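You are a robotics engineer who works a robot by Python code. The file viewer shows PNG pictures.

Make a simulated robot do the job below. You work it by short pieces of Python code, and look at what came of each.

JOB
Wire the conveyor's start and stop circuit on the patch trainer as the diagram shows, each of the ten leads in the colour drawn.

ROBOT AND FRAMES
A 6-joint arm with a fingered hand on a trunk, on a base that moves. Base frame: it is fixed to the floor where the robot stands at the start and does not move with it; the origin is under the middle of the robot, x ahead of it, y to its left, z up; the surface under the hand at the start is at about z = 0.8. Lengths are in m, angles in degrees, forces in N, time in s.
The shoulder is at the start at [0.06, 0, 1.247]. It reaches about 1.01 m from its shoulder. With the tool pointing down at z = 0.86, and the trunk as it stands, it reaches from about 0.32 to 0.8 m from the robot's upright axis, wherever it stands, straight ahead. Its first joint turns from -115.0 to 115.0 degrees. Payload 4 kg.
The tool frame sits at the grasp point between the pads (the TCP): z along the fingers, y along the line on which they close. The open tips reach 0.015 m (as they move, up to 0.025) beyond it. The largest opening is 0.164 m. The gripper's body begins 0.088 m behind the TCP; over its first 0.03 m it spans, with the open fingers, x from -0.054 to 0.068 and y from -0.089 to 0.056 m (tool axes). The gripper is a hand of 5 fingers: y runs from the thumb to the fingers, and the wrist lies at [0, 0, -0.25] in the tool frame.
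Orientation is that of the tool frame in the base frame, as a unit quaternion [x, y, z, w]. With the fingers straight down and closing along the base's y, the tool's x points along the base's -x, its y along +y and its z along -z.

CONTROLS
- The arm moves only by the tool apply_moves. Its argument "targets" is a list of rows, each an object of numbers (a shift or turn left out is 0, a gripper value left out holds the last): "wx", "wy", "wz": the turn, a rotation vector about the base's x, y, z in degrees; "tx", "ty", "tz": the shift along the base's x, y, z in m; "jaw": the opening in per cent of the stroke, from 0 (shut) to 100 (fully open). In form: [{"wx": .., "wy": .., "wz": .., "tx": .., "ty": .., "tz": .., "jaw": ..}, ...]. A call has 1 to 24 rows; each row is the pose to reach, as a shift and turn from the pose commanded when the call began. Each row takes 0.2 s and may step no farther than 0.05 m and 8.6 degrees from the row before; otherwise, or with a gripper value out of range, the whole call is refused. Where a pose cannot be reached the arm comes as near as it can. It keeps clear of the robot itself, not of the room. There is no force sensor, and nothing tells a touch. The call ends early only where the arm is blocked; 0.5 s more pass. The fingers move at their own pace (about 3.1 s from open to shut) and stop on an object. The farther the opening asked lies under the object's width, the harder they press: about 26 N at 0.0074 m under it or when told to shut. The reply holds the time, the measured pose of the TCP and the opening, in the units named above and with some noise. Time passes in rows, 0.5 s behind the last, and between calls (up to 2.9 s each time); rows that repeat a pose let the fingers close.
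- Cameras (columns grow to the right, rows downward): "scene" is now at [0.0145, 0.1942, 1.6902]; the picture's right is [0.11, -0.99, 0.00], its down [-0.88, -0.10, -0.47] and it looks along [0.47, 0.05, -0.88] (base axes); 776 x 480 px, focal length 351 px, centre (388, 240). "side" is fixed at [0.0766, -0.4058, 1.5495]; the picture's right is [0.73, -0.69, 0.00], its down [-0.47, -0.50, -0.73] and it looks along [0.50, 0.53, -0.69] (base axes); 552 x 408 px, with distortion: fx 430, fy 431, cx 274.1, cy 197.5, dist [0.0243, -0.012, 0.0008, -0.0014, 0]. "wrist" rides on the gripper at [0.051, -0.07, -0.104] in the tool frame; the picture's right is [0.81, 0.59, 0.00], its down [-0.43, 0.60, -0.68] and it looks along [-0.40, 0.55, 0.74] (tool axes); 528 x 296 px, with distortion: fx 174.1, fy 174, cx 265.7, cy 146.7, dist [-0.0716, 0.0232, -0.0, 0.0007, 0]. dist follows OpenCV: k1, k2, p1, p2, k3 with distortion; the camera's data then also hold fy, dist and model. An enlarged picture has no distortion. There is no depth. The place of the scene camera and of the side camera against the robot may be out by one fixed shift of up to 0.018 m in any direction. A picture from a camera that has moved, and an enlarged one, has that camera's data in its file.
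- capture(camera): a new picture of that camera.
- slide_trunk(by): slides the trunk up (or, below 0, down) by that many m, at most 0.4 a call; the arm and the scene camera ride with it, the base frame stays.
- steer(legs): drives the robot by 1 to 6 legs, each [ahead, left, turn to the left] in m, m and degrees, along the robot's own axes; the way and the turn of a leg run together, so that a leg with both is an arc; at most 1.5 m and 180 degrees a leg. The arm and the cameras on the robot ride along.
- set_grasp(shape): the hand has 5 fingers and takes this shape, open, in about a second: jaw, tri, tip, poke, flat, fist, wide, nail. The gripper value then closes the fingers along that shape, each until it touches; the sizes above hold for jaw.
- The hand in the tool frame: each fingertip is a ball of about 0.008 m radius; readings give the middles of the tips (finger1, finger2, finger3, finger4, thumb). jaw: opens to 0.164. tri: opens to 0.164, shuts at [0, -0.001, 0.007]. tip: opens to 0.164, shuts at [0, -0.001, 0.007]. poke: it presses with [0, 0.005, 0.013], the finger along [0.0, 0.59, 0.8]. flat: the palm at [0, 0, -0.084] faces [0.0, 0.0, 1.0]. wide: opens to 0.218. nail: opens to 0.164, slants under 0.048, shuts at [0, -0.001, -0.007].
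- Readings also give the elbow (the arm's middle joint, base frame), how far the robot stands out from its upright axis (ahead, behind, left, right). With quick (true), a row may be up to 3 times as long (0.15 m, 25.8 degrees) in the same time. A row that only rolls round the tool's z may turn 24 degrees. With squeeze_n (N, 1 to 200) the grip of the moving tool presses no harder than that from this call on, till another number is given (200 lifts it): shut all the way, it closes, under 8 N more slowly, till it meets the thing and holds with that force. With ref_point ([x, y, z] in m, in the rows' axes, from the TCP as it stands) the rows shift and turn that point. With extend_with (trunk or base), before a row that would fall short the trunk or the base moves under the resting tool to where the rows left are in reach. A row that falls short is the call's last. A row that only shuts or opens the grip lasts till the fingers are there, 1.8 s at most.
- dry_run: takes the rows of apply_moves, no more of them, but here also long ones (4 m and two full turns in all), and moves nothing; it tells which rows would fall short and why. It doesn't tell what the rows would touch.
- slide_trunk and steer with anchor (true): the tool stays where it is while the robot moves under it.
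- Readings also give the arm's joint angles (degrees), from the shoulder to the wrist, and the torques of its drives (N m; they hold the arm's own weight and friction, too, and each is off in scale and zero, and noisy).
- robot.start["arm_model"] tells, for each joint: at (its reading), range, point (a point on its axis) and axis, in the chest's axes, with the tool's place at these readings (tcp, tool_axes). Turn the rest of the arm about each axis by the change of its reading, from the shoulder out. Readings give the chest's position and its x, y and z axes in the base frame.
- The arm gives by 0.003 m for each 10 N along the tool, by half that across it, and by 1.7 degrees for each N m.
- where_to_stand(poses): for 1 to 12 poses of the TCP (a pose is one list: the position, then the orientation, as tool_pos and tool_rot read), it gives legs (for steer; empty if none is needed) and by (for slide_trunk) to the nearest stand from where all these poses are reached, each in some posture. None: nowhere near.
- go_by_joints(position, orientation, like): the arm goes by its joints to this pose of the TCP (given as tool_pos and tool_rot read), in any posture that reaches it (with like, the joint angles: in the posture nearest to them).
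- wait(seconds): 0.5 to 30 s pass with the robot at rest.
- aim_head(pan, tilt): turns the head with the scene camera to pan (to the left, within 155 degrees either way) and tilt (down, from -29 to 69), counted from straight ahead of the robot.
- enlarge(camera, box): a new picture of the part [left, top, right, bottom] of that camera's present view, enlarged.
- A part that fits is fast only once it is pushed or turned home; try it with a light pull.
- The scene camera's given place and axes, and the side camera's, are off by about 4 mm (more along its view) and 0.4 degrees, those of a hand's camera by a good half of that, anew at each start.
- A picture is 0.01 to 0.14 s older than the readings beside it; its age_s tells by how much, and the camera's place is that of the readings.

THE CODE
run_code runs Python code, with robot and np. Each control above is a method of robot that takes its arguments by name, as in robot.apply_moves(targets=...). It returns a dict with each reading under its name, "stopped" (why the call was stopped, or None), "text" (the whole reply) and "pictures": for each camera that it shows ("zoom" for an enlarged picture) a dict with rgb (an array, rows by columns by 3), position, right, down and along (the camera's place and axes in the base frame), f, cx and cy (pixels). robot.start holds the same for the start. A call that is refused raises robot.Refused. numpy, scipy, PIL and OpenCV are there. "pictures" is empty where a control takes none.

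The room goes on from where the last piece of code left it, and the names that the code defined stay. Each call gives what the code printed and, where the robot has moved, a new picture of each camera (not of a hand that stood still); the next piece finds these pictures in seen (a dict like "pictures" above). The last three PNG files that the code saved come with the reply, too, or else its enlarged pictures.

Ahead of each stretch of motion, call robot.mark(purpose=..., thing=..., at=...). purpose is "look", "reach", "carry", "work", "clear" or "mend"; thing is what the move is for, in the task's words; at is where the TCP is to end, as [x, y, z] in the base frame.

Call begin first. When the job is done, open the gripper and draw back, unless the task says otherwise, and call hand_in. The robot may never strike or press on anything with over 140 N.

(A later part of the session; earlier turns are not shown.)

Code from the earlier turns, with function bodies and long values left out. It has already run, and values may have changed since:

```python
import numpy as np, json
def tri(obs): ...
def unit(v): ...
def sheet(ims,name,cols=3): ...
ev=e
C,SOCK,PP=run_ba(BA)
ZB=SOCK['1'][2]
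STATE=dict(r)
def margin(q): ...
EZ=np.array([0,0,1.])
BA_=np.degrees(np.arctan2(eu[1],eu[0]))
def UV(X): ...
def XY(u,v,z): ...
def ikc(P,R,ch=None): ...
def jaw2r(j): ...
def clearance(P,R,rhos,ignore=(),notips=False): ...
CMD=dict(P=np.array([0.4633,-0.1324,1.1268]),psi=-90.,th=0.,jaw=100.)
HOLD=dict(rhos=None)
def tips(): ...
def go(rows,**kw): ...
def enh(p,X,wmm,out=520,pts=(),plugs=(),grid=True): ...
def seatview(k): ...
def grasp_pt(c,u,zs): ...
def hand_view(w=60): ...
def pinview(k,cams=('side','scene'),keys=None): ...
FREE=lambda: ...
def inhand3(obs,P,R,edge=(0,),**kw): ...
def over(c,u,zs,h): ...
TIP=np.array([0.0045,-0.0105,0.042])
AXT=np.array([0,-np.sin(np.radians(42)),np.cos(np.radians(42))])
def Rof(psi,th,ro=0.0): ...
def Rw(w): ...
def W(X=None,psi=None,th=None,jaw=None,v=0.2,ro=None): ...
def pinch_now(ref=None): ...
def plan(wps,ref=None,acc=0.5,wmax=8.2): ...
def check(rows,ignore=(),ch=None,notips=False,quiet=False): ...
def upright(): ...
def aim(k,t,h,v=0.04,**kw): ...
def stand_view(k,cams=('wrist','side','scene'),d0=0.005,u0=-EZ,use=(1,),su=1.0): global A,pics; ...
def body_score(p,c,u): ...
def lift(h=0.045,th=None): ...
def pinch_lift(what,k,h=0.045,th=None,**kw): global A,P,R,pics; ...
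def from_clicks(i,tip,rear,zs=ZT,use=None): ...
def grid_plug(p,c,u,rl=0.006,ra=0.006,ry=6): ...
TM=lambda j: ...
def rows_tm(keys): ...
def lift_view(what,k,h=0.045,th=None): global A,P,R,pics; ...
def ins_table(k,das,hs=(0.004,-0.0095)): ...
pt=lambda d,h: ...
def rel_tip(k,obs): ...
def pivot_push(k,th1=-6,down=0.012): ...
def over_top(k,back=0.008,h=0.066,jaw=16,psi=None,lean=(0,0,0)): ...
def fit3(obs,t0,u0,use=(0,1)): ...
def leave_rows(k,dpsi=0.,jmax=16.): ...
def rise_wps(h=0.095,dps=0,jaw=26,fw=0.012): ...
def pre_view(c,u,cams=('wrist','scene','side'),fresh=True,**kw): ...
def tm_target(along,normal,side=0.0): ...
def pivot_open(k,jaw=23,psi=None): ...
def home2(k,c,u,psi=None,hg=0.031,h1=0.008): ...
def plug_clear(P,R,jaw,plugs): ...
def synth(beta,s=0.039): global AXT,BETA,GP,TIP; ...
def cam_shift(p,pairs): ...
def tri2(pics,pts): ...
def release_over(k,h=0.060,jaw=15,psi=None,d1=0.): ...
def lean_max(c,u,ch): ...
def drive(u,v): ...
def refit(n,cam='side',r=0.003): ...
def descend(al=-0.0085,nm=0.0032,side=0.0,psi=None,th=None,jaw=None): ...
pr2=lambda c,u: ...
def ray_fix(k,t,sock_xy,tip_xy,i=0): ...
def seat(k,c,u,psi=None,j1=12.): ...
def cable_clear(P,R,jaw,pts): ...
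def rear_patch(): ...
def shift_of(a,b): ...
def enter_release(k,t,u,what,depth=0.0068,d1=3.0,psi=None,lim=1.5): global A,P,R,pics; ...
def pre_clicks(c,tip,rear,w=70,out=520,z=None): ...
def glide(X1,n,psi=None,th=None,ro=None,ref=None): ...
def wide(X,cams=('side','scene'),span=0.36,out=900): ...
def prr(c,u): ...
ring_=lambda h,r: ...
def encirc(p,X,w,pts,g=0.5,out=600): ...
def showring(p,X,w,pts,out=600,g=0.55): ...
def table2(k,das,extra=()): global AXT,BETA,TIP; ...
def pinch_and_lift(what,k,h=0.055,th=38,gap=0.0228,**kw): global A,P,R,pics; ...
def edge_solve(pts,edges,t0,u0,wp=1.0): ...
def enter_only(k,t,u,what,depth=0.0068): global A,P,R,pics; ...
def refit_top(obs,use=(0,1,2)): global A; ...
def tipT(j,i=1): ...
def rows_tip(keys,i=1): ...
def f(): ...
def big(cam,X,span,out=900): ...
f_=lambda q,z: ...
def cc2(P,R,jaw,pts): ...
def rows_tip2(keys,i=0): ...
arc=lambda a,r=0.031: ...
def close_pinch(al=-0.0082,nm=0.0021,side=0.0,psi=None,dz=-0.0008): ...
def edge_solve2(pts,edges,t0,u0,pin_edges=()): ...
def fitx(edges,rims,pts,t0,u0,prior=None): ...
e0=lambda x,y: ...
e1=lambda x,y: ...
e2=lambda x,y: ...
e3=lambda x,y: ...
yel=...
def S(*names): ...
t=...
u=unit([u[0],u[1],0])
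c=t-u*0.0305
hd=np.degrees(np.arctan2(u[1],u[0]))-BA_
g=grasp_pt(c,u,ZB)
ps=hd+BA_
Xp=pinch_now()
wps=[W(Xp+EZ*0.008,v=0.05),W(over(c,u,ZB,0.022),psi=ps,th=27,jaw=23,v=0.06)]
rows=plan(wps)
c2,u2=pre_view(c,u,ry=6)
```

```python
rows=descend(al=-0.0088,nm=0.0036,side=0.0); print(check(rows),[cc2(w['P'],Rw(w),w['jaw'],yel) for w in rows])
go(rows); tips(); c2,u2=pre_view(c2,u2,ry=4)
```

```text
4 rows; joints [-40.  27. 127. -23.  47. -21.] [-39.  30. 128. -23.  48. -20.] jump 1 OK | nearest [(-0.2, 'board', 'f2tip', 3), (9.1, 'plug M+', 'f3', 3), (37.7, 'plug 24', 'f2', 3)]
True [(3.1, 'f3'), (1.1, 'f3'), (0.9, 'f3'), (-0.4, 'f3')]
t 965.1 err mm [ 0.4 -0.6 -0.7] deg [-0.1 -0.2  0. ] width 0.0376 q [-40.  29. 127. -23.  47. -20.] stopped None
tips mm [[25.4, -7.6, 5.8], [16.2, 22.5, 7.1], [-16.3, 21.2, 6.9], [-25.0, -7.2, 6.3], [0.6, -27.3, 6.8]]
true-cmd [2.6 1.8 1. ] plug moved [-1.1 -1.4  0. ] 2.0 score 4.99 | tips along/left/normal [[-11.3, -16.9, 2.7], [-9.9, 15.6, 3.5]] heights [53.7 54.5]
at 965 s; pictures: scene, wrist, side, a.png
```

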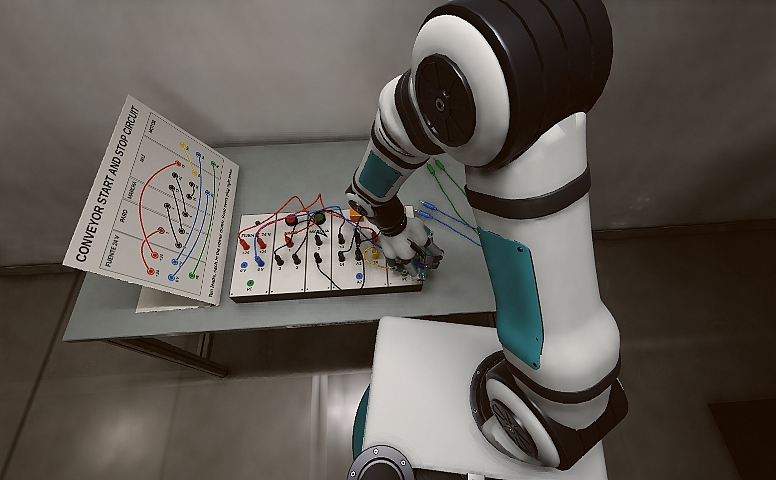

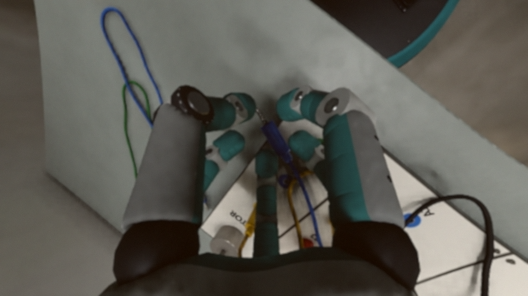

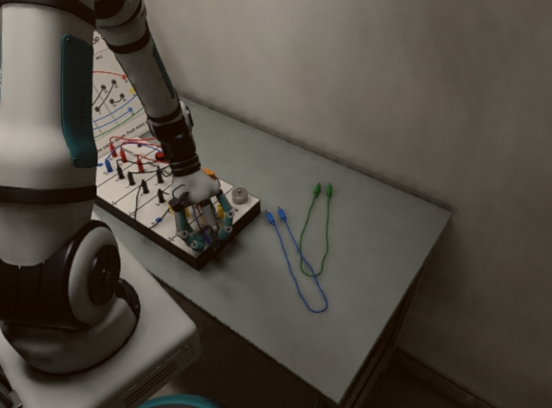

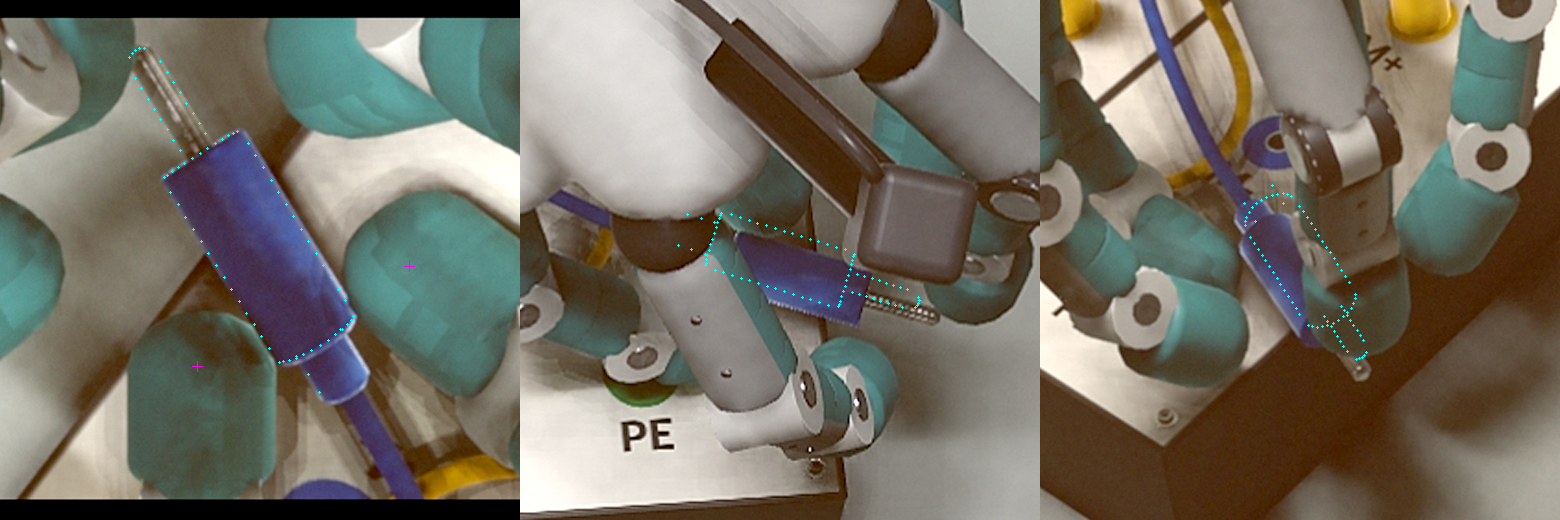

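```python
def close_lean(al,nm,side,psi,th,dz,n=3):
    X0=tm_target(al,nm,side)
    return rows_tm([(X0+EZ*0.0008,psi,th,20,n),(X0,None,None,16,1),(X0,None,None,12,2),(X0+EZ*dz*0.5,None,None,12,1),(X0+EZ*dz,None,None,5,1),(X0+EZ*dz,None,None,5,1)])
rows=close_lean(-0.0086,0.002,0.0,CMD['psi']+3,37,-0.0008); print(check(rows),[cc2(w['P'],Rw(w),max(w['jaw'],12),yel) for w in rows])
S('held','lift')
```

```text
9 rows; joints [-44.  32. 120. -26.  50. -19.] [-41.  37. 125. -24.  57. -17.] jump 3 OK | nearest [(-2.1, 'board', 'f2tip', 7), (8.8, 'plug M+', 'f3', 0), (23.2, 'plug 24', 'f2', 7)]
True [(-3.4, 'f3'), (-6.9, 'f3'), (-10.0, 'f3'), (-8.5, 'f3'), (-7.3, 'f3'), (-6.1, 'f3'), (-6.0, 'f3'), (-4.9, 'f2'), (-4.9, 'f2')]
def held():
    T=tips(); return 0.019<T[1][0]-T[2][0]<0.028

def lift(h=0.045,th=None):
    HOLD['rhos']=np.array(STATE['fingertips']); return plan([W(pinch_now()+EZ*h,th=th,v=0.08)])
at 965 s; pictures: none, as the robot has not moved
```

```python
go(rows,squeeze_n=10); T=tips(); A,pics,P,R=hand_view(); print('gap',T[1][0]-T[2][0])
```

```text
t 967.4 err mm [ 1.1  0.1 -0.4] deg [-0.1 -0.1 -0.1] width 0.0234 q [-44.  36. 120. -26.  57. -16.] stopped None
tips mm [[9.1, -3.4, 1.5], [11.9, 9.1, 3.0], [-11.3, 8.8, 3.6], [-9.2, -3.1, 0.8], [-0.2, -12.2, 2.8]]
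gap 0.0232
at 968 s; pictures: scene, wrist, side, a.png
```

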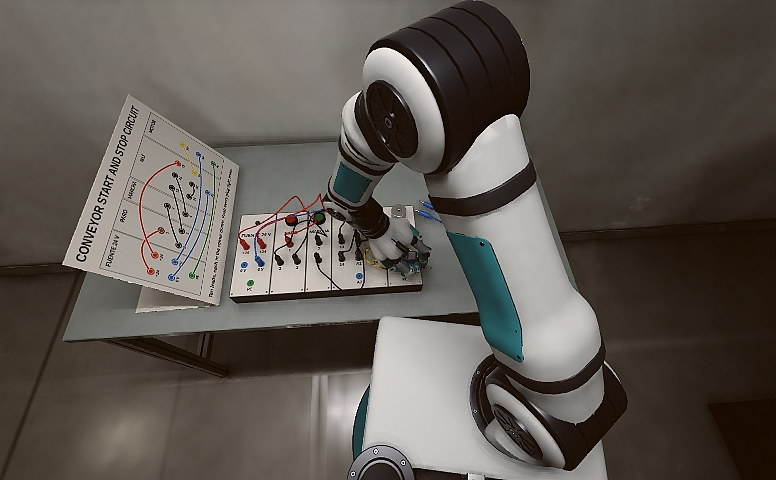

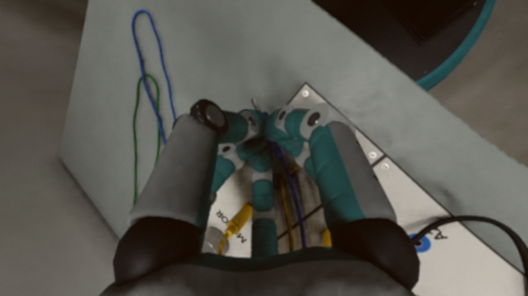

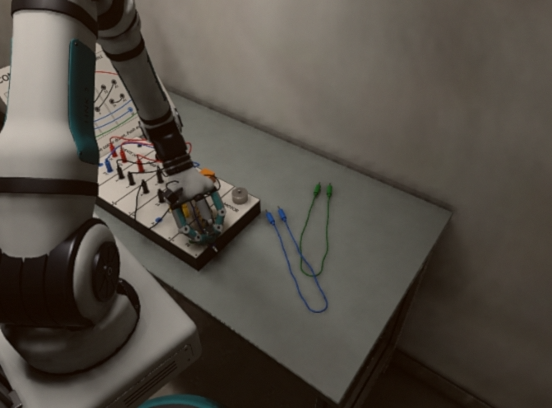

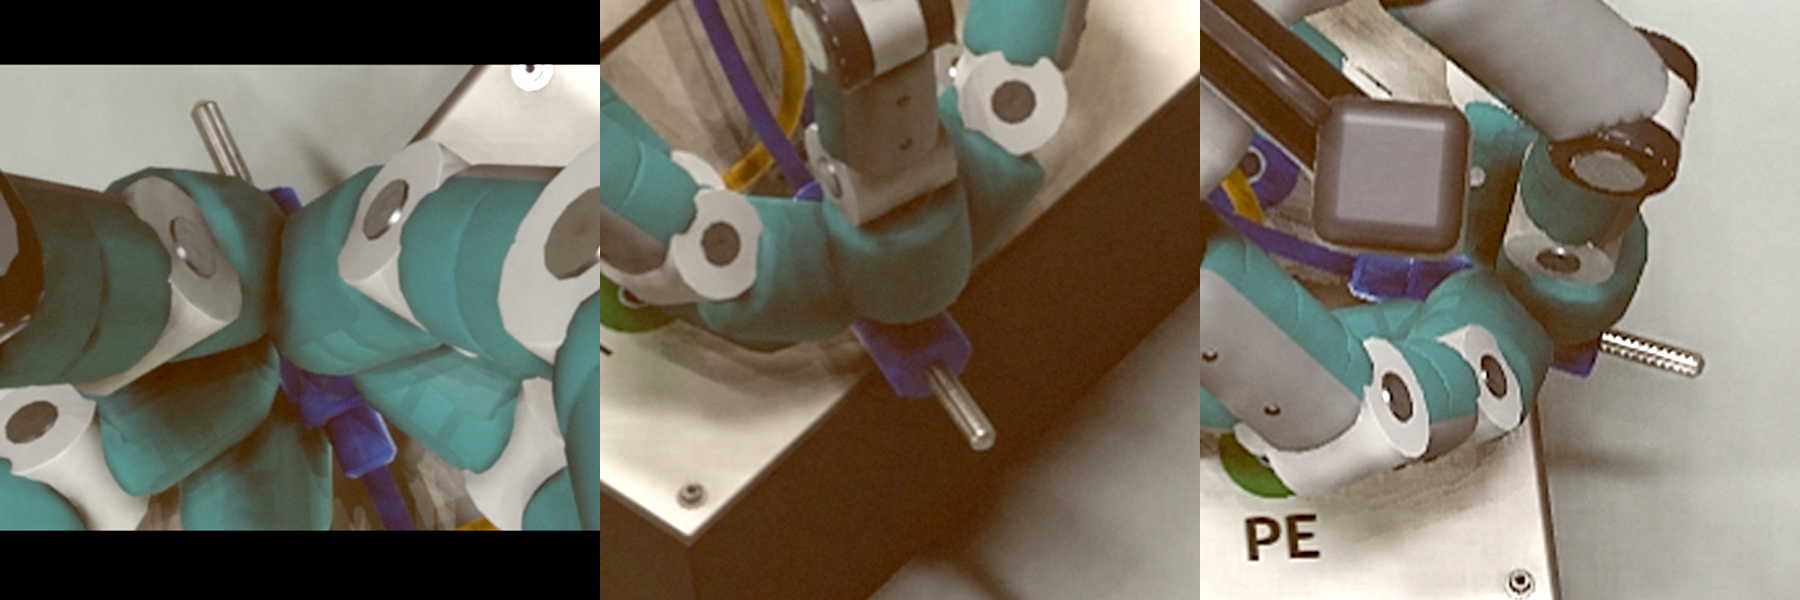

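```python
HOLD['rhos']=np.array(STATE['fingertips'])
t,u=inhand3([(0,(203,103),0),(0,(372,460),0.053)],P,R,edge=(),beta=(52,3),sp=(0.040,0.002),ax=(0,0.1)); RE=TIP-AXT*0.053
print(np.round(UV(t)-[0,0,ZB],4),np.round(UV(u),3))
ins_table('M-',[85,90,95,100,105],hs=(0.004,-0.007))
```

```text
tip [  0.6 -20.   33.7] axis [ 0.029 -0.764  0.644] beta 49.9 pinch from tip 41.7 off axis 4.6 thumb behind tip 25.9 [-0.01 -0.03  0.05  0.03  0.18  0.02  0.06  0.17 -0.14]
[0.3897 0.0276 0.0031] [-0.346 -0.937 -0.055]
85 [(9.2, 'board', 'f5'), (22.7, 'plug M+', 'f3tip'), (55.1, 'plug 24', 'f2tip')] 8.2 [[138, 77, 51, -171], [141, 70, 35, -151], [139, 41, 24, -111], [133, 0, 28, -62]]
90 [(9.3, 'board', 'f5'), (21.8, 'plug M+', 'f3'), (55.5, 'plug 24', 'f3tip')] 5.9 [[135, 71, 53, -169], [139, 65, 37, -151], [138, 39, 26, -114], [133, 0, 28, -66]]
95 [(9.2, 'board', 'f5'), (20.1, 'plug M+', 'f4'), (50.1, 'motor', 'f4')] 4.1 [[132, 65, 54, -167], [137, 60, 39, -151], [137, 38, 28, -118], [134, 0, 28, -71]]
100 [(9.2, 'board', 'f5'), (17.1, 'plug M+', 'f4'), (44.3, 'motor', 'f4')] 2.7 [[129, 61, 56, -166], [135, 55, 41, -150], [136, 36, 29, -121], [134, 0, 28, -76]]
105 [(9.2, 'board', 'f5'), (13.9, 'plug M+', 'f4'), (38.9, 'motor', 'f4')] 1.9 [[126, 56, 58, -165], [133, 51, 43, -151], [135, 34, 31, -124], [134, 0, 28, -81]]
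at 968 s; pictures: none, as the robot has not moved
```

```python
k='M-'; S_=SOCK[k]; t0=pinch_now(TIP); print(np.round(UV(t0)-[0,0,ZB],4))
wps=[W(t0+EZ*0.014+ev*0.003,psi=-95,th=27,v=0.06),W(XY(0.412,0.058,ZB+0.017),psi=-74,th=-15,v=0.08),W(S_+EZ*0.010-ev*0.004,psi=BA_+180+100-360,th=-47.5,ro=0.8,v=0.06)]
rows=plan(wps,ref=TIP,wmax=6.5); ok=check(rows)
for w in rows:
    R_=Rw(w); print(np.round((UV(w['P']+R_@TIP)-[0,0,ZB])*1e3),np.round((UV(w['P']+R_@RE)-[0,0,ZB])*1e3),round(w['psi']),round(w['th']),cc2(w['P'],R_,10,yel),round(margin(ikc(w['P'],R_))))
```

```text
[0.3863 0.0279 0.0029]
14 rows; joints [ -43.   14.  125.  -25.   25. -162.] [ -0.  33. 140.  58.  55. -20.] jump 20 OK | nearest [(15.6, 'board', 'f3tip', 0), (18.7, 'plug M+', 'f3', 0), (35.7, 'plug 24', 'f3', 0)]
[386.  30.  13.] [403.  79.  22.] -96 31 (-6.3, 'f3') 22
[386.  32.  17.] [401.  81.  31.] -94 25 (-0.8, 'f3') 18
[388.  35.  17.] [400.  83.  36.] -91 19 (2.5, 'f3') 14
[391.  38.  17.] [399.  84.  41.] -88 13 (4.4, 'f3') 11
[395.  41.  17.] [400.  86.  45.] -85 8 (7.5, 'f3') 9
[399.  45.  17.] [402.  87.  50.] -81 2 (11.6, 'f3') 7
[404.  49.  17.] [405.  88.  54.] -78 -3 (16.0, 'f3') 7
[409.  54.  17.] [408.  88.  57.] -76 -9 (19.1, 'f3') 7
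[412.  58.  17.] [411.  88.  61.] -74 -16 (21.8, 'f3') 7
[416.  64.  16.] [414.  88.  63.] -73 -22 (21.6, 'f3tip') 8
[419.  69.  15.] [417.  89.  64.] -72 -28 (20.6, 'f3tip') 10
[421.  75.  13.] [421.  89.  65.] -71 -35 (19.3, 'f3tip') 12
[424.  82.  12.] [424.  89.  64.] -70 -41 (18.0, 'f3tip') 14
[427.  87.  10.] [427.  90.  63.] -70 -48 (16.3, 'f3') 10
at 968 s; pictures: none, as the robot has not moved
```

```python
robot.mark(purpose='carry',thing='blue lead, second plug, to socket M-',at=[float(x) for x in rows[-1]['P']])
go(rows); tips()
A,pics,P,R,t,u=pinview(k,keys=FREE(),cams=('side','scene')); wide(XY(0.43,0.11,ZB),span=0.22)
```

```text
t 971.3 err mm [ 2.2 -1.2 -0.2] deg [ 0.   0.1 -0.3] width 0.0184 q [  -0.   32.  130.   58.   55. -161.] stopped None
tips mm [[7.9, -3.2, 1.4], [12.2, 8.1, 4.5], [-12.2, 8.6, 4.5], [-8.2, -3.0, 1.4], [0.0, -11.9, 4.3]]
wrist M-(1.8,1.7|8.1,48) PER(1.2,2.0|8.1,48)
 -> [ 0.98 -1.16 -0.09 -0.12 -0.17  0.1 ] rms 0.17
true-cmd [ 1.6 -0.7  2.1] tip-socket [ 2.41 -4.58 12.14] axis [ 0.0011 -0.0426 -0.9991]
at 975 s; pictures: scene, wrist, side, a.png, w.png
```

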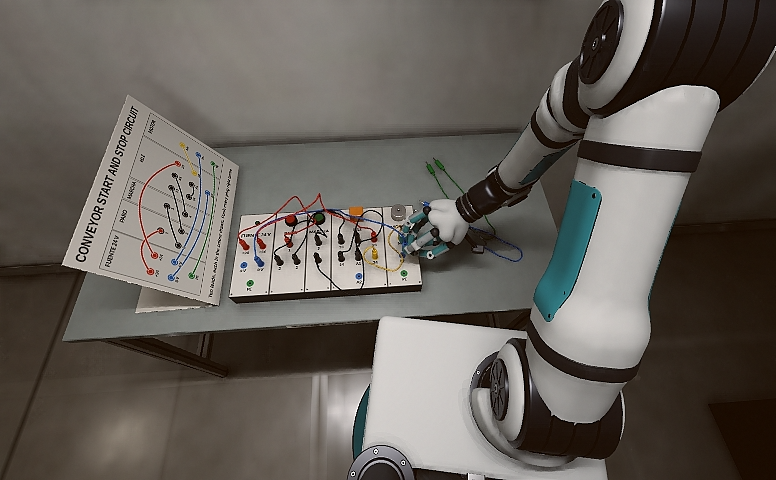

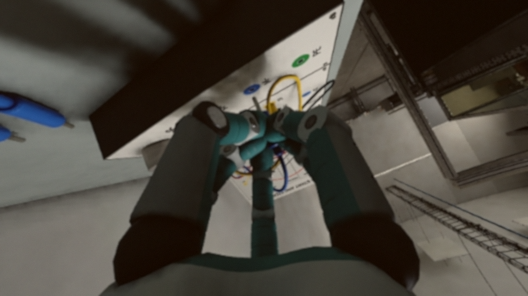

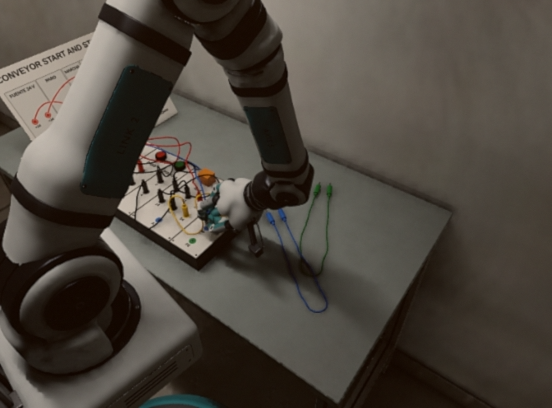

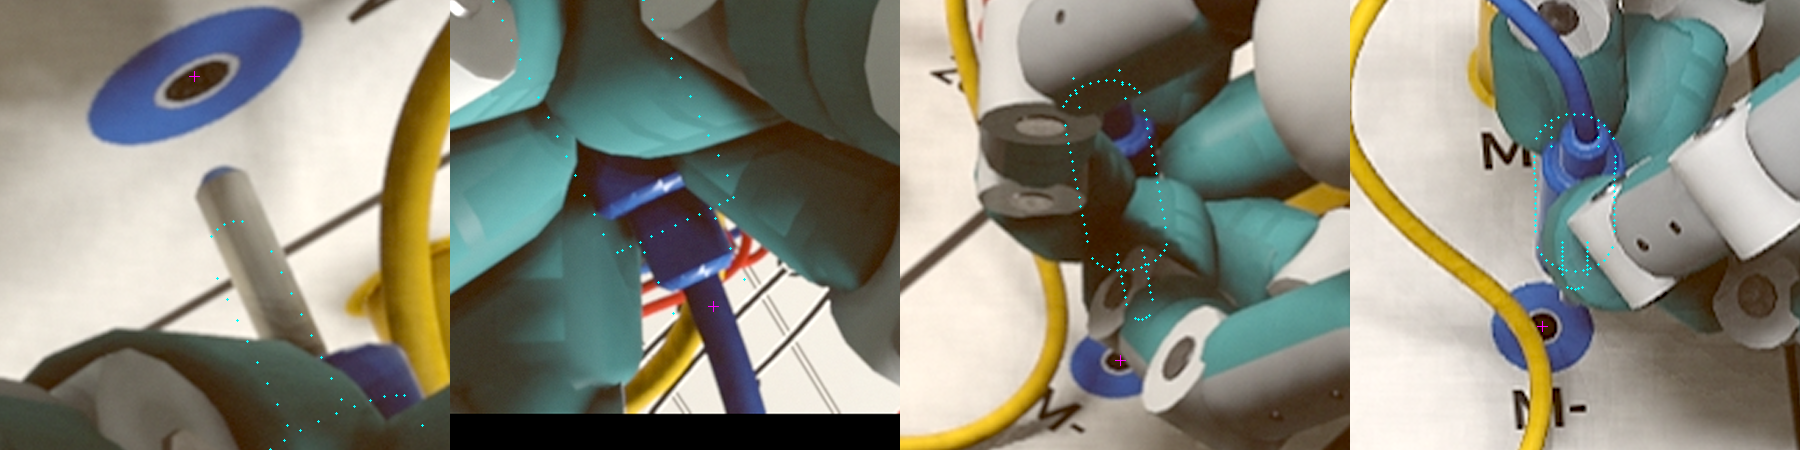

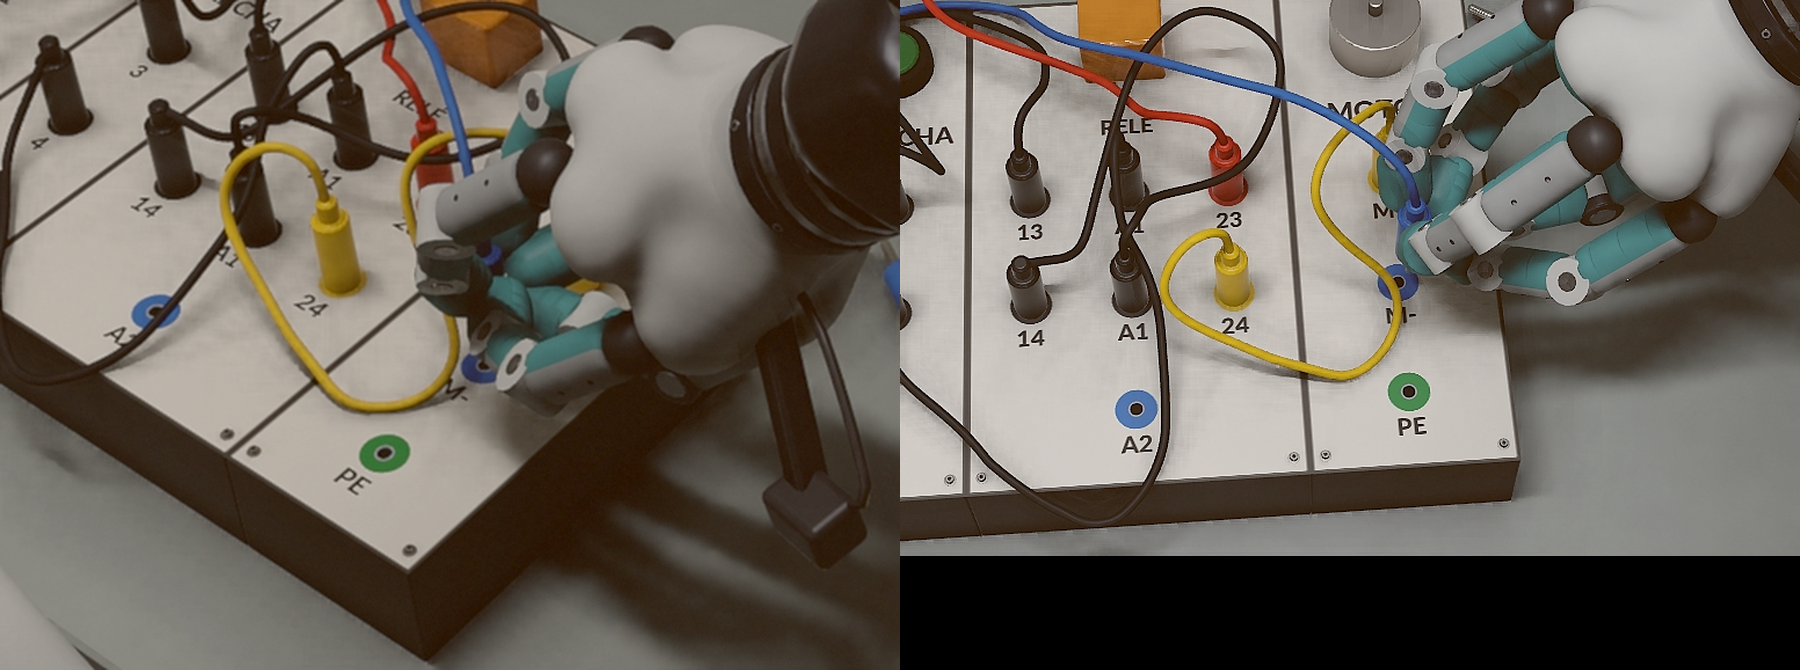

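```python
pk_=list(pics); Ak=list(A)
B=enh(pics[3],S_+EZ*0.03,50,out=900); C=enh(pics[2],S_+EZ*0.03,70,out=900); sheet([B[0],C[0]],'a.png',2)
```

```text
at 975 s; pictures: a.png
```

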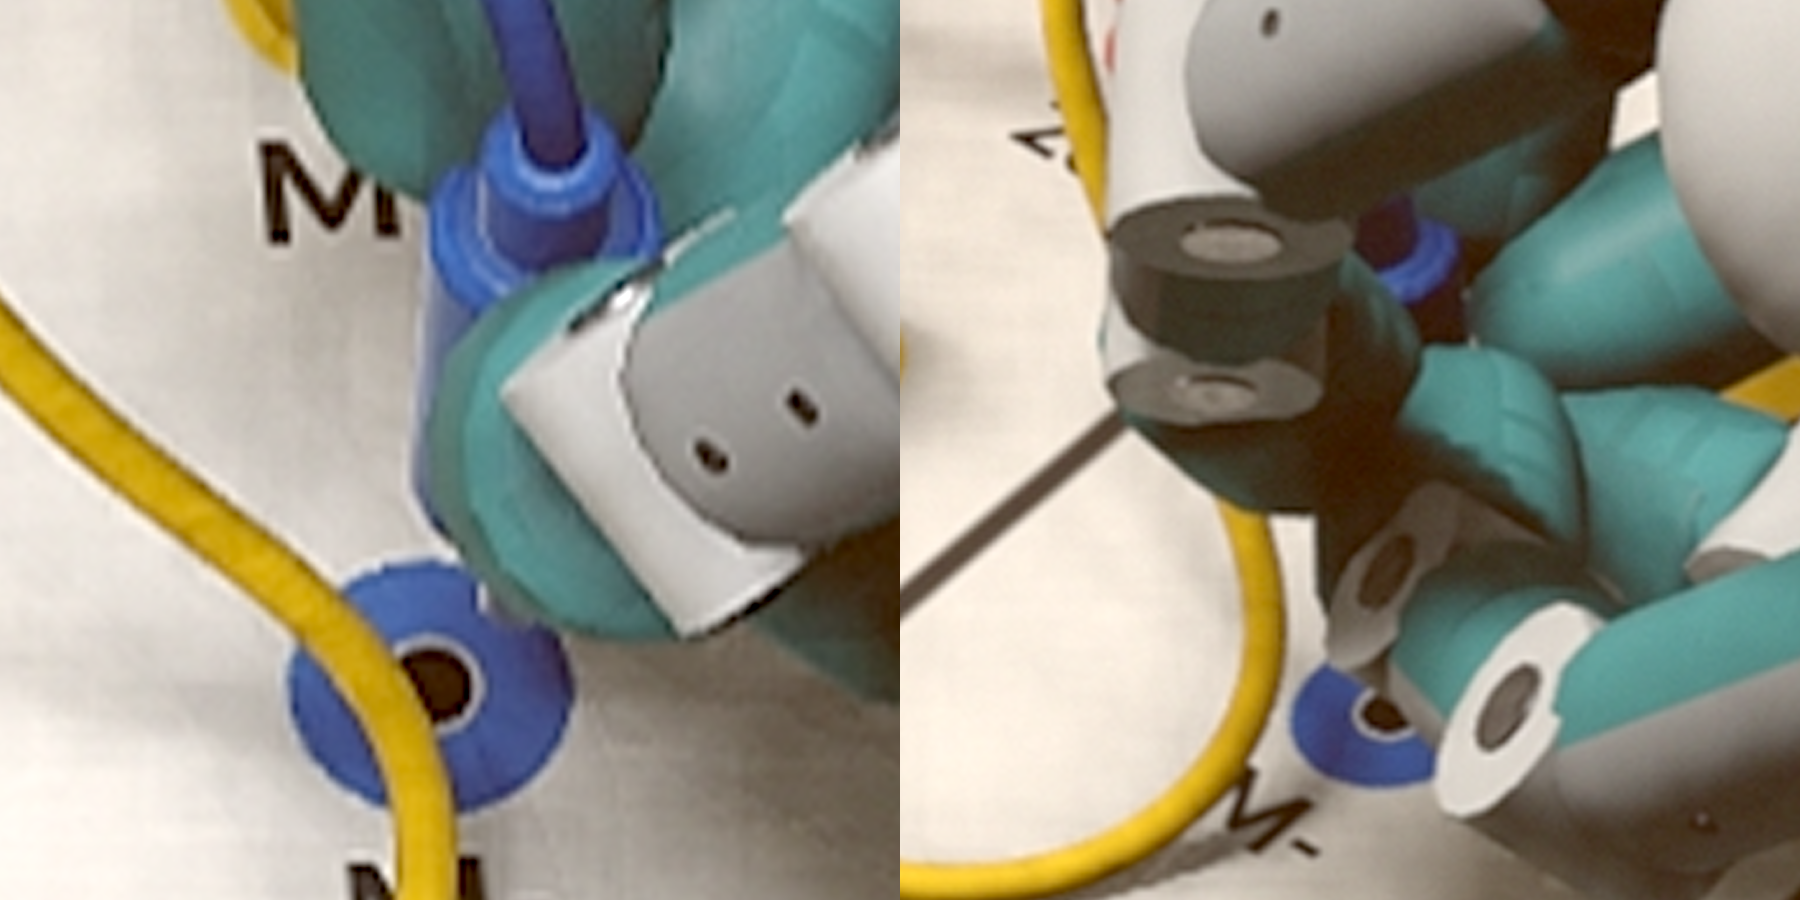

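```python
t,u=edge_solve([(pk_[0],Ak[0][1]((220,173)),0),(pk_[1],Ak[1][1]((248,274)),0.053),(pk_[3],B[1]((550,160)),0.053),(pk_[2],C[1]((495,255)),0.053),(pk_[3],B[1]((513,603)),0.0005)],[(pk_[3],B[1](x)) for x in ((422,270),(415,380),(408,480))],t,u)
print(np.round(UV(t-S_)*1e3,2))
```

```text
tip [  1.5 -22.5  37.4] axis [ 0.011 -0.708  0.706] beta 45.1 pinch from tip 45.0 off axis 1.5 thumb behind tip 30.8 (np.float64(1.24), array([ 0.09, -0.23, -0.6 , -0.26, -0.01, -0.71, -0.2 , -1.26, -0.11,  0.52,  1.9 ,  1.93, -0.18,  0.2 , -0.09,  0.69,  0.06, -0.49,  0.52, -0.03, -0.01,
        0.01,  0.13, -0.05]))
tip-socket uv [ 0.6  -4.08  7.83] [-0.003  0.043 -0.999]
[ 0.6  -4.08  7.83]
at 975 s; pictures: none, as the robot has not moved
```

```python
ob=[(pk_[0],Ak[0][1]((220,173)),0),(pk_[1],Ak[1][1]((248,274)),0.053),(pk_[3],B[1]((550,160)),0.053),(pk_[2],C[1]((513,268)),0.053),(pk_[3],B[1]((513,603)),0.0005)]
ed=[(pk_[3],B[1](x)) for x in ((422,270),(415,380),(408,480))]
for drop in (None,3,1,2):
    t,u=edge_solve([o for i,o in enumerate(ob) if i!=drop],ed,t,u)
for pair in ((1,2),(1,3),(2,3),(0,4)):
    X,res=tri([ob[i][:2] for i in pair]); print(pair,np.round(UV(X-S_)*1e3,1),np.round(np.array(res)*1e3,1))
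```

```text
tip [  1.4 -22.5  37.5] axis [ 0.011 -0.699  0.716] beta 44.3 pinch from tip 45.2 off axis 1.0 thumb behind tip 31.2 (np.float64(1.47), array([ 0.1 , -0.28, -0.72, -0.11, -0.01, -0.84, -0.14, -1.62, -0.08,  0.34,  2.39,  2.25, -0.21,  0.24, -0.1 ,  0.86,  0.08, -0.62,  0.63, -0.03, -0.02,
        0.01,  0.13, -0.01]))
tip-socket uv [ 0.62 -4.    7.66] [-0.005  0.057 -0.998]
tip [  1.6 -22.   36.6] axis [ 0.034 -0.737  0.675] beta 47.5 pinch from tip 44.1 off axis 3.1 thumb behind tip 29.3 (np.float64(0.38), array([ 0.  ,  0.02,  0.04, -0.13, -0.  , -0.14,  0.13,  0.04,  0.07, -0.01,  0.01, -0.  ,  0.02,  0.  ,  0.02,  0.09, -0.  ,  0.02,  0.02,  0.1 ,  0.03]))
tip-socket uv [ 0.45 -4.41  8.71] [-0.018 -0.002 -1.   ]
tip [  1.3 -22.8  38.2] axis [ 0.012 -0.695  0.719] beta 44.0 pinch from tip 45.8 off axis 1.0 thumb behind tip 31.9 (np.float64(1.27), array([ 0.15, -0.43, -1.09, -0.21, -1.55, -0.12,  0.32,  2.26,  2.13, -0.32,  0.46, -0.16,  0.9 ,  0.06, -0.69,  0.54, -0.02, -0.02,  0.01,  0.15, -0.03]))
tip-socket uv [ 0.74 -3.66  7.09] [-0.007  0.061 -0.998]
tip [  1.6 -22.4  36.9] axis [-0.011 -0.668  0.744] beta 41.9 pinch from tip 44.6 off axis -1.3 thumb behind tip 31.3 (np.float64(2.92), array([ 0.03, -0.16, -0.41, -0.32, -0.01, -0.68,  0.58,  1.42,  1.54, -0.12, -0.03, -0.06,  1.57,  0.18, -1.08,  1.36, -0.07, -0.01, -0.01,  0.12, -0.02]))
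tip-socket uv [ 0.47 -4.41  8.18] [ 0.009  0.102 -0.995]
(1, 2) [ 1.4 -4.3 61.8] [0.3 0.3]
(1, 3) [ -1.6 -14.   61.4] [1.5 1.5]
(2, 3) [ 5.9 -5.2 49.8] [1.3 1.3]
(0, 4) [ 0.6 -4.5  8.7] [0.1 0.1]
at 975 s; pictures: none, as the robot has not moved
```

```python
t,u=edge_solve([o for i,o in enumerate(ob) if i!=3],ed,t,u); RE=TIP-AXT*0.053
rows=aim(k,t,0.0035,v=0.03); check(rows); go(rows); tips()
A,pics,P,R,t,u=pinview(k,keys=FREE(),cams=('scene',))
B=enh(pics[2],S_+EZ*0.025,50,out=600); sheet([A[0][0],A[1][0],B[0]],'a.png')
```

```text
tip [  1.6 -22.   36.6] axis [ 0.034 -0.737  0.675] beta 47.5 pinch from tip 44.1 off axis 3.1 thumb behind tip 29.3 (np.float64(0.38), array([ 0.  ,  0.02,  0.04, -0.13, -0.  , -0.14,  0.13,  0.04,  0.07, -0.01,  0.01, -0.  ,  0.02,  0.  ,  0.02,  0.09, -0.  ,  0.02,  0.02,  0.1 ,  0.06]))
tip-socket uv [ 0.45 -4.41  8.71] [-0.018 -0.002 -1.   ]
2 rows; joints [  -1.   33.  130.   59.   54. -162.] [  -1.   34.  130.   59.   55. -162.] jump 1 OK | nearest [(19.4, 'plug M+', 'f4', 1), (22.4, 'board', 'f5tip', 1), (48.0, 'motor', 'f4', 1)]
t 977.8 err mm [ 1.2 -1.3 -0.8] deg [-0.1  0.2 -0.4] width 0.0184 q [  -1.   33.  130.   59.   54. -162.] stopped None
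tips mm [[7.9, -3.2, 1.4], [12.2, 8.1, 4.5], [-12.2, 8.6, 4.5], [-8.2, -3.0, 1.4], [0.0, -11.9, 4.3]]
wrist M-(2.7,6.0|8.3,45) PER(1.1,5.9|8.2,48)
 -> [ 1.1  -2.47 -0.92 -0.24 -0.15  0.03] rms 0.08
true-cmd [ 1.1  0.1 -0.5] tip-socket [-0.76  0.65  0.83] axis [-0.0215 -0.0091 -0.9997]
at 980 s; pictures: scene, wrist, side, a.png
```

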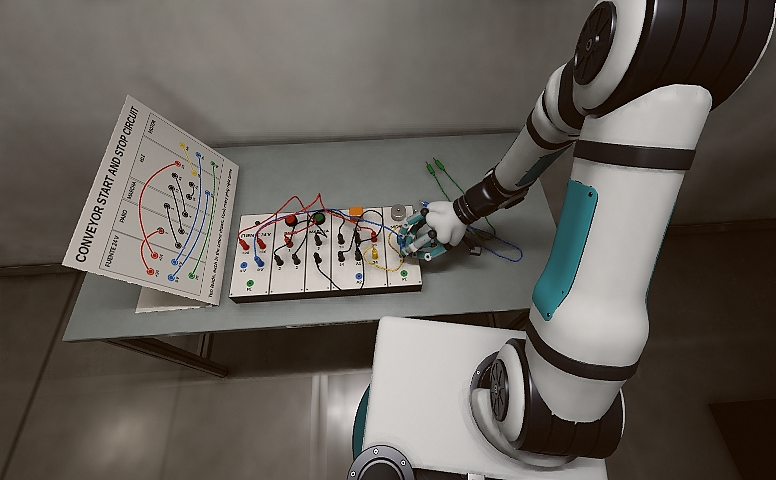

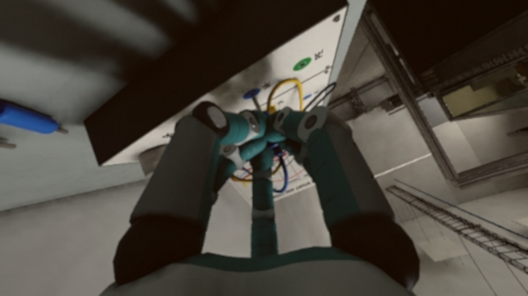

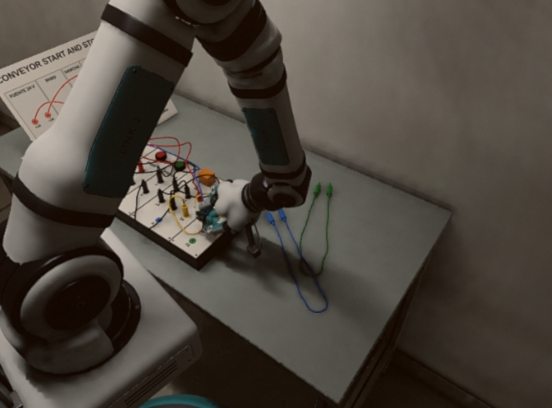

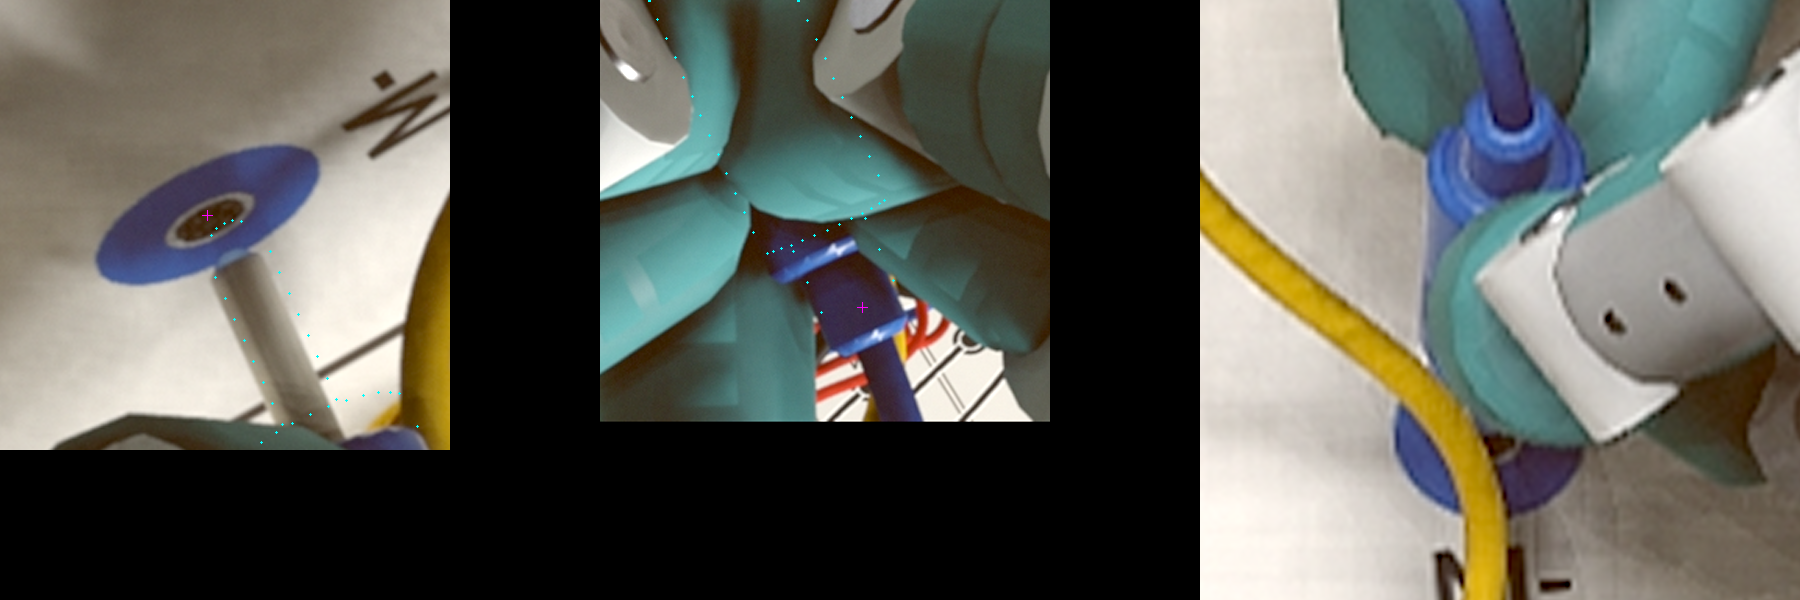

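```python
t,u=edge_solve([(pics[0],A[0][1]((237,258)),0),(pics[1],A[1][1]((270,338)),0.053),(pics[2],B[1]((310,120)),0.053)],[(pics[2],B[1](x)) for x in ((226,215),(222,280),(220,340))],t,u)
t2=ray_fix(k,t,(210,218),(237,258))
```

```text
tip [  1.6 -20.5  34.3] axis [ 0.034 -0.736  0.677] beta 47.4 pinch from tip 41.4 off axis 2.4 thumb behind tip 26.7 (np.float64(0.29), array([ 0.  ,  0.  ,  0.01, -0.15, -0.  , -0.08,  0.14,  0.04,  0.08,  0.01,  0.06, -0.04,  0.05, -0.  ,  0.  ,  0.02,  0.04, -0.  ]))
tip-socket uv [-0.51  0.16  3.47] [-0.024 -0.003 -1.   ]
tip-socket uv [-0.46  0.08  3.29]
at 980 s; pictures: none, as the robot has not moved
```

```python
res=enter_only(k,t2,u,'blue plug',depth=0.0075)
```

```text
4 rows; joints [  -1.   34.  130.   60.   54. -164.] [  -1.   36.  130.   60.   54. -162.] jump 1 OK | nearest [(11.6, 'board', 'f5tip', 3), (16.3, 'plug M+', 'f4', 3), (43.9, 'motor', 'f4', 3)]
t 983.0 err mm [ 1.7 -2.4 -0.6] deg [ 0.   0.1 -0.3] width 0.0184 q [  -1.   35.  130.   60.   54. -163.] stopped None
plug shift in the fingers (mm) [0.2 0.3] 0.86
tips mm [[7.9, -3.2, 1.4], [11.5, 9.1, 3.4], [-12.2, 8.6, 4.5], [-8.2, -3.0, 1.4], [0.0, -11.9, 4.3]]
wrist PER(-0.0,5.0|8.3,48)
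 -> [ 0.39 -1.55 -0.67 -0.17 -0.06  0.02] rms 0.05
true-cmd [ 1.9 -1.4  0.4] tip-socket [ 0.15 -1.5  -6.36] axis [-0.0226 -0.0055 -0.9997]
at 986 s; pictures: scene, wrist, side, a.png
```

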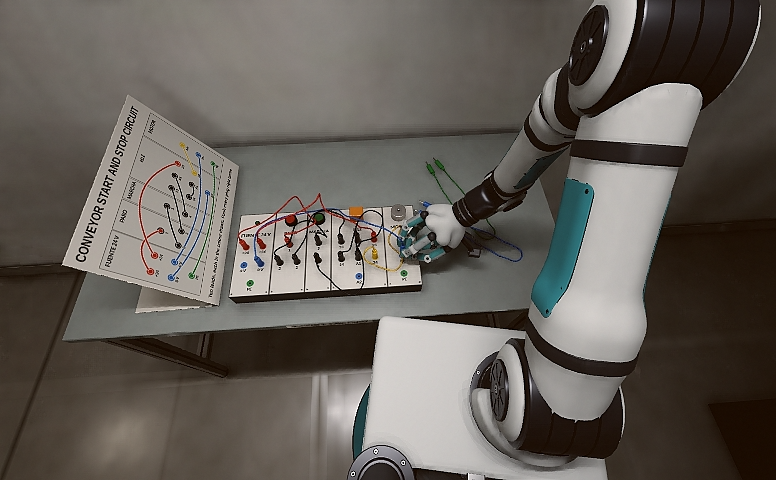

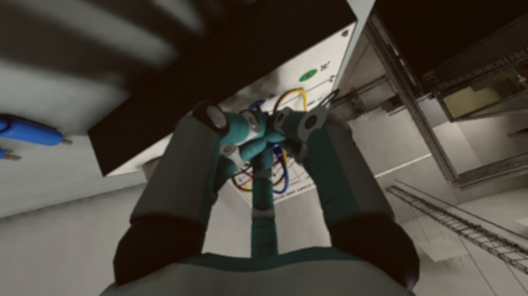

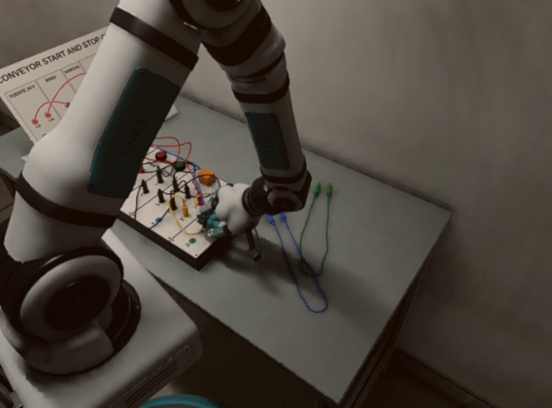

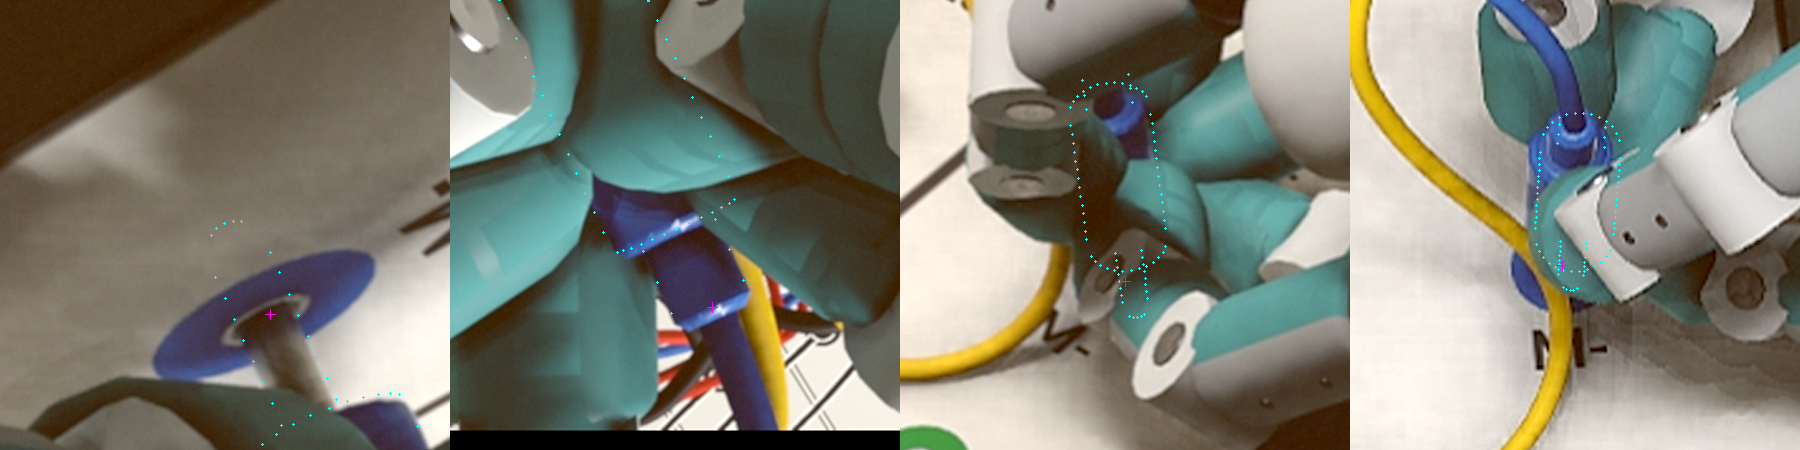

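```python
rows=pivot_open(k,psi=BA_+180+85-360); check(rows); go(rows); HOLD['rhos']=None; tips()
c,u=stand_view(k,use=(0,1,2),su=0.15,d0=0.006)
```

```text
15 rows; joints [ -32.   19.  132.    0.   25. -159.] [ -4.  31. 136.  58.  48. -64.] jump 19 OK | nearest [(10.5, 'plug M+', 'f4', 14), (13.6, 'board', 'f5tip', 0), (27.5, 'plug 24', 'f2', 14)]
t 991.2 err mm [ 1.6 -1.  -0.3] deg [-0.1 -0.   0.1] width 0.0376 q [-32.  19. 135.  -0.  26. -64.] stopped None
tips mm [[25.2, -8.6, 6.6], [15.9, 21.5, 6.7], [-14.3, 20.3, 6.4], [-25.5, -8.3, 5.6], [0.0, -27.1, 5.8]]
depth 7.2 axis [ 0.009 -0.069 -0.998] [51, 57, 47] 0.152
at 991 s; pictures: scene, wrist, side, a.png
```

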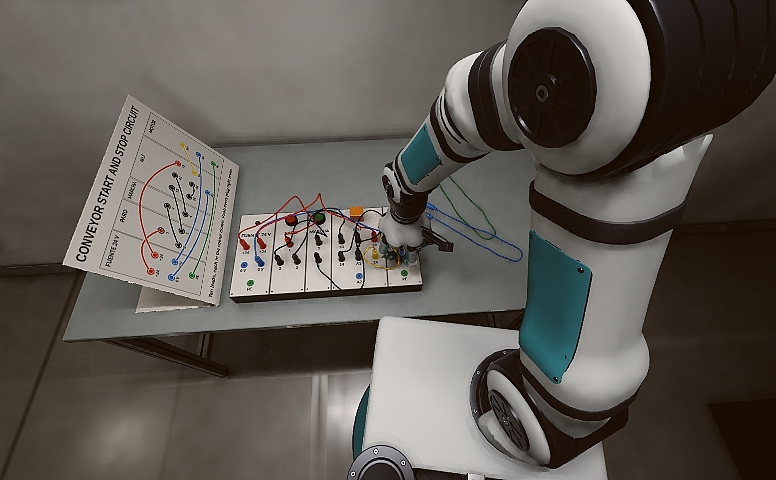

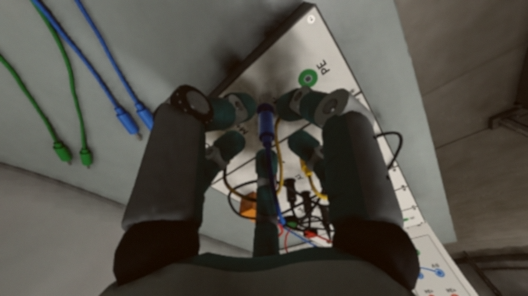

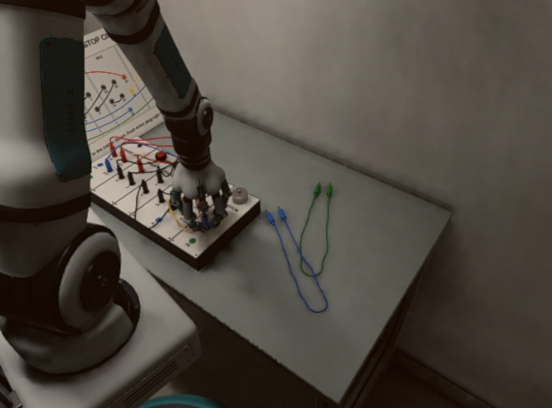

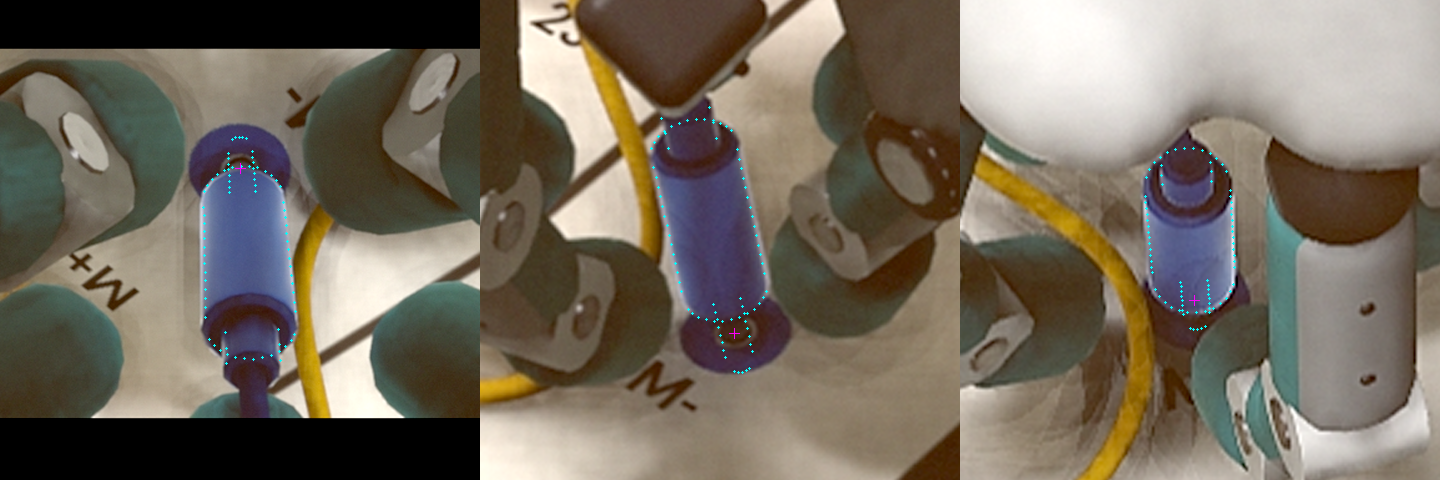

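```python
rows=home2(k,c,u,h1=0.0075); check(rows); robot.mark(purpose='work',thing='push the blue plug home in socket M-',at=[float(x) for x in rows[-1]['P']]); go(rows,squeeze_n=200); tips(); _=seatview(k)
```

```text
12 rows; joints [-32.  20. 134.   0.  22. -64.] [-31.  24. 134.   0.  26. -64.] jump 1 OK | nearest [(-1.8, 'board', 'f1tip', 11), (5.1, 'plug M+', 'f4', 11), (22.1, 'plug 24', 'f2', 11)]
t 995.3 err mm [ 0.7 -0.9 11.2] deg [ 0.1 -0.3 -0.3] width 0.0077 q [-32.  22. 134.   0.  24. -64.] stopped None
tips mm [[10.4, -4.1, 5.9], [6.2, 8.8, 6.3], [-7.1, 9.1, 6.9], [-9.7, -4.1, 6.2], [-0.1, -10.9, 6.1]]
tips over socket [[-10.6, -2.4, 21.2], [-5.3, 10.0, 20.8], [8.0, 9.2, 20.3], [9.4, -4.2, 21.0], [-0.8, -10.1, 21.0]]
at 995 s; pictures: scene, wrist, side, a.png
```

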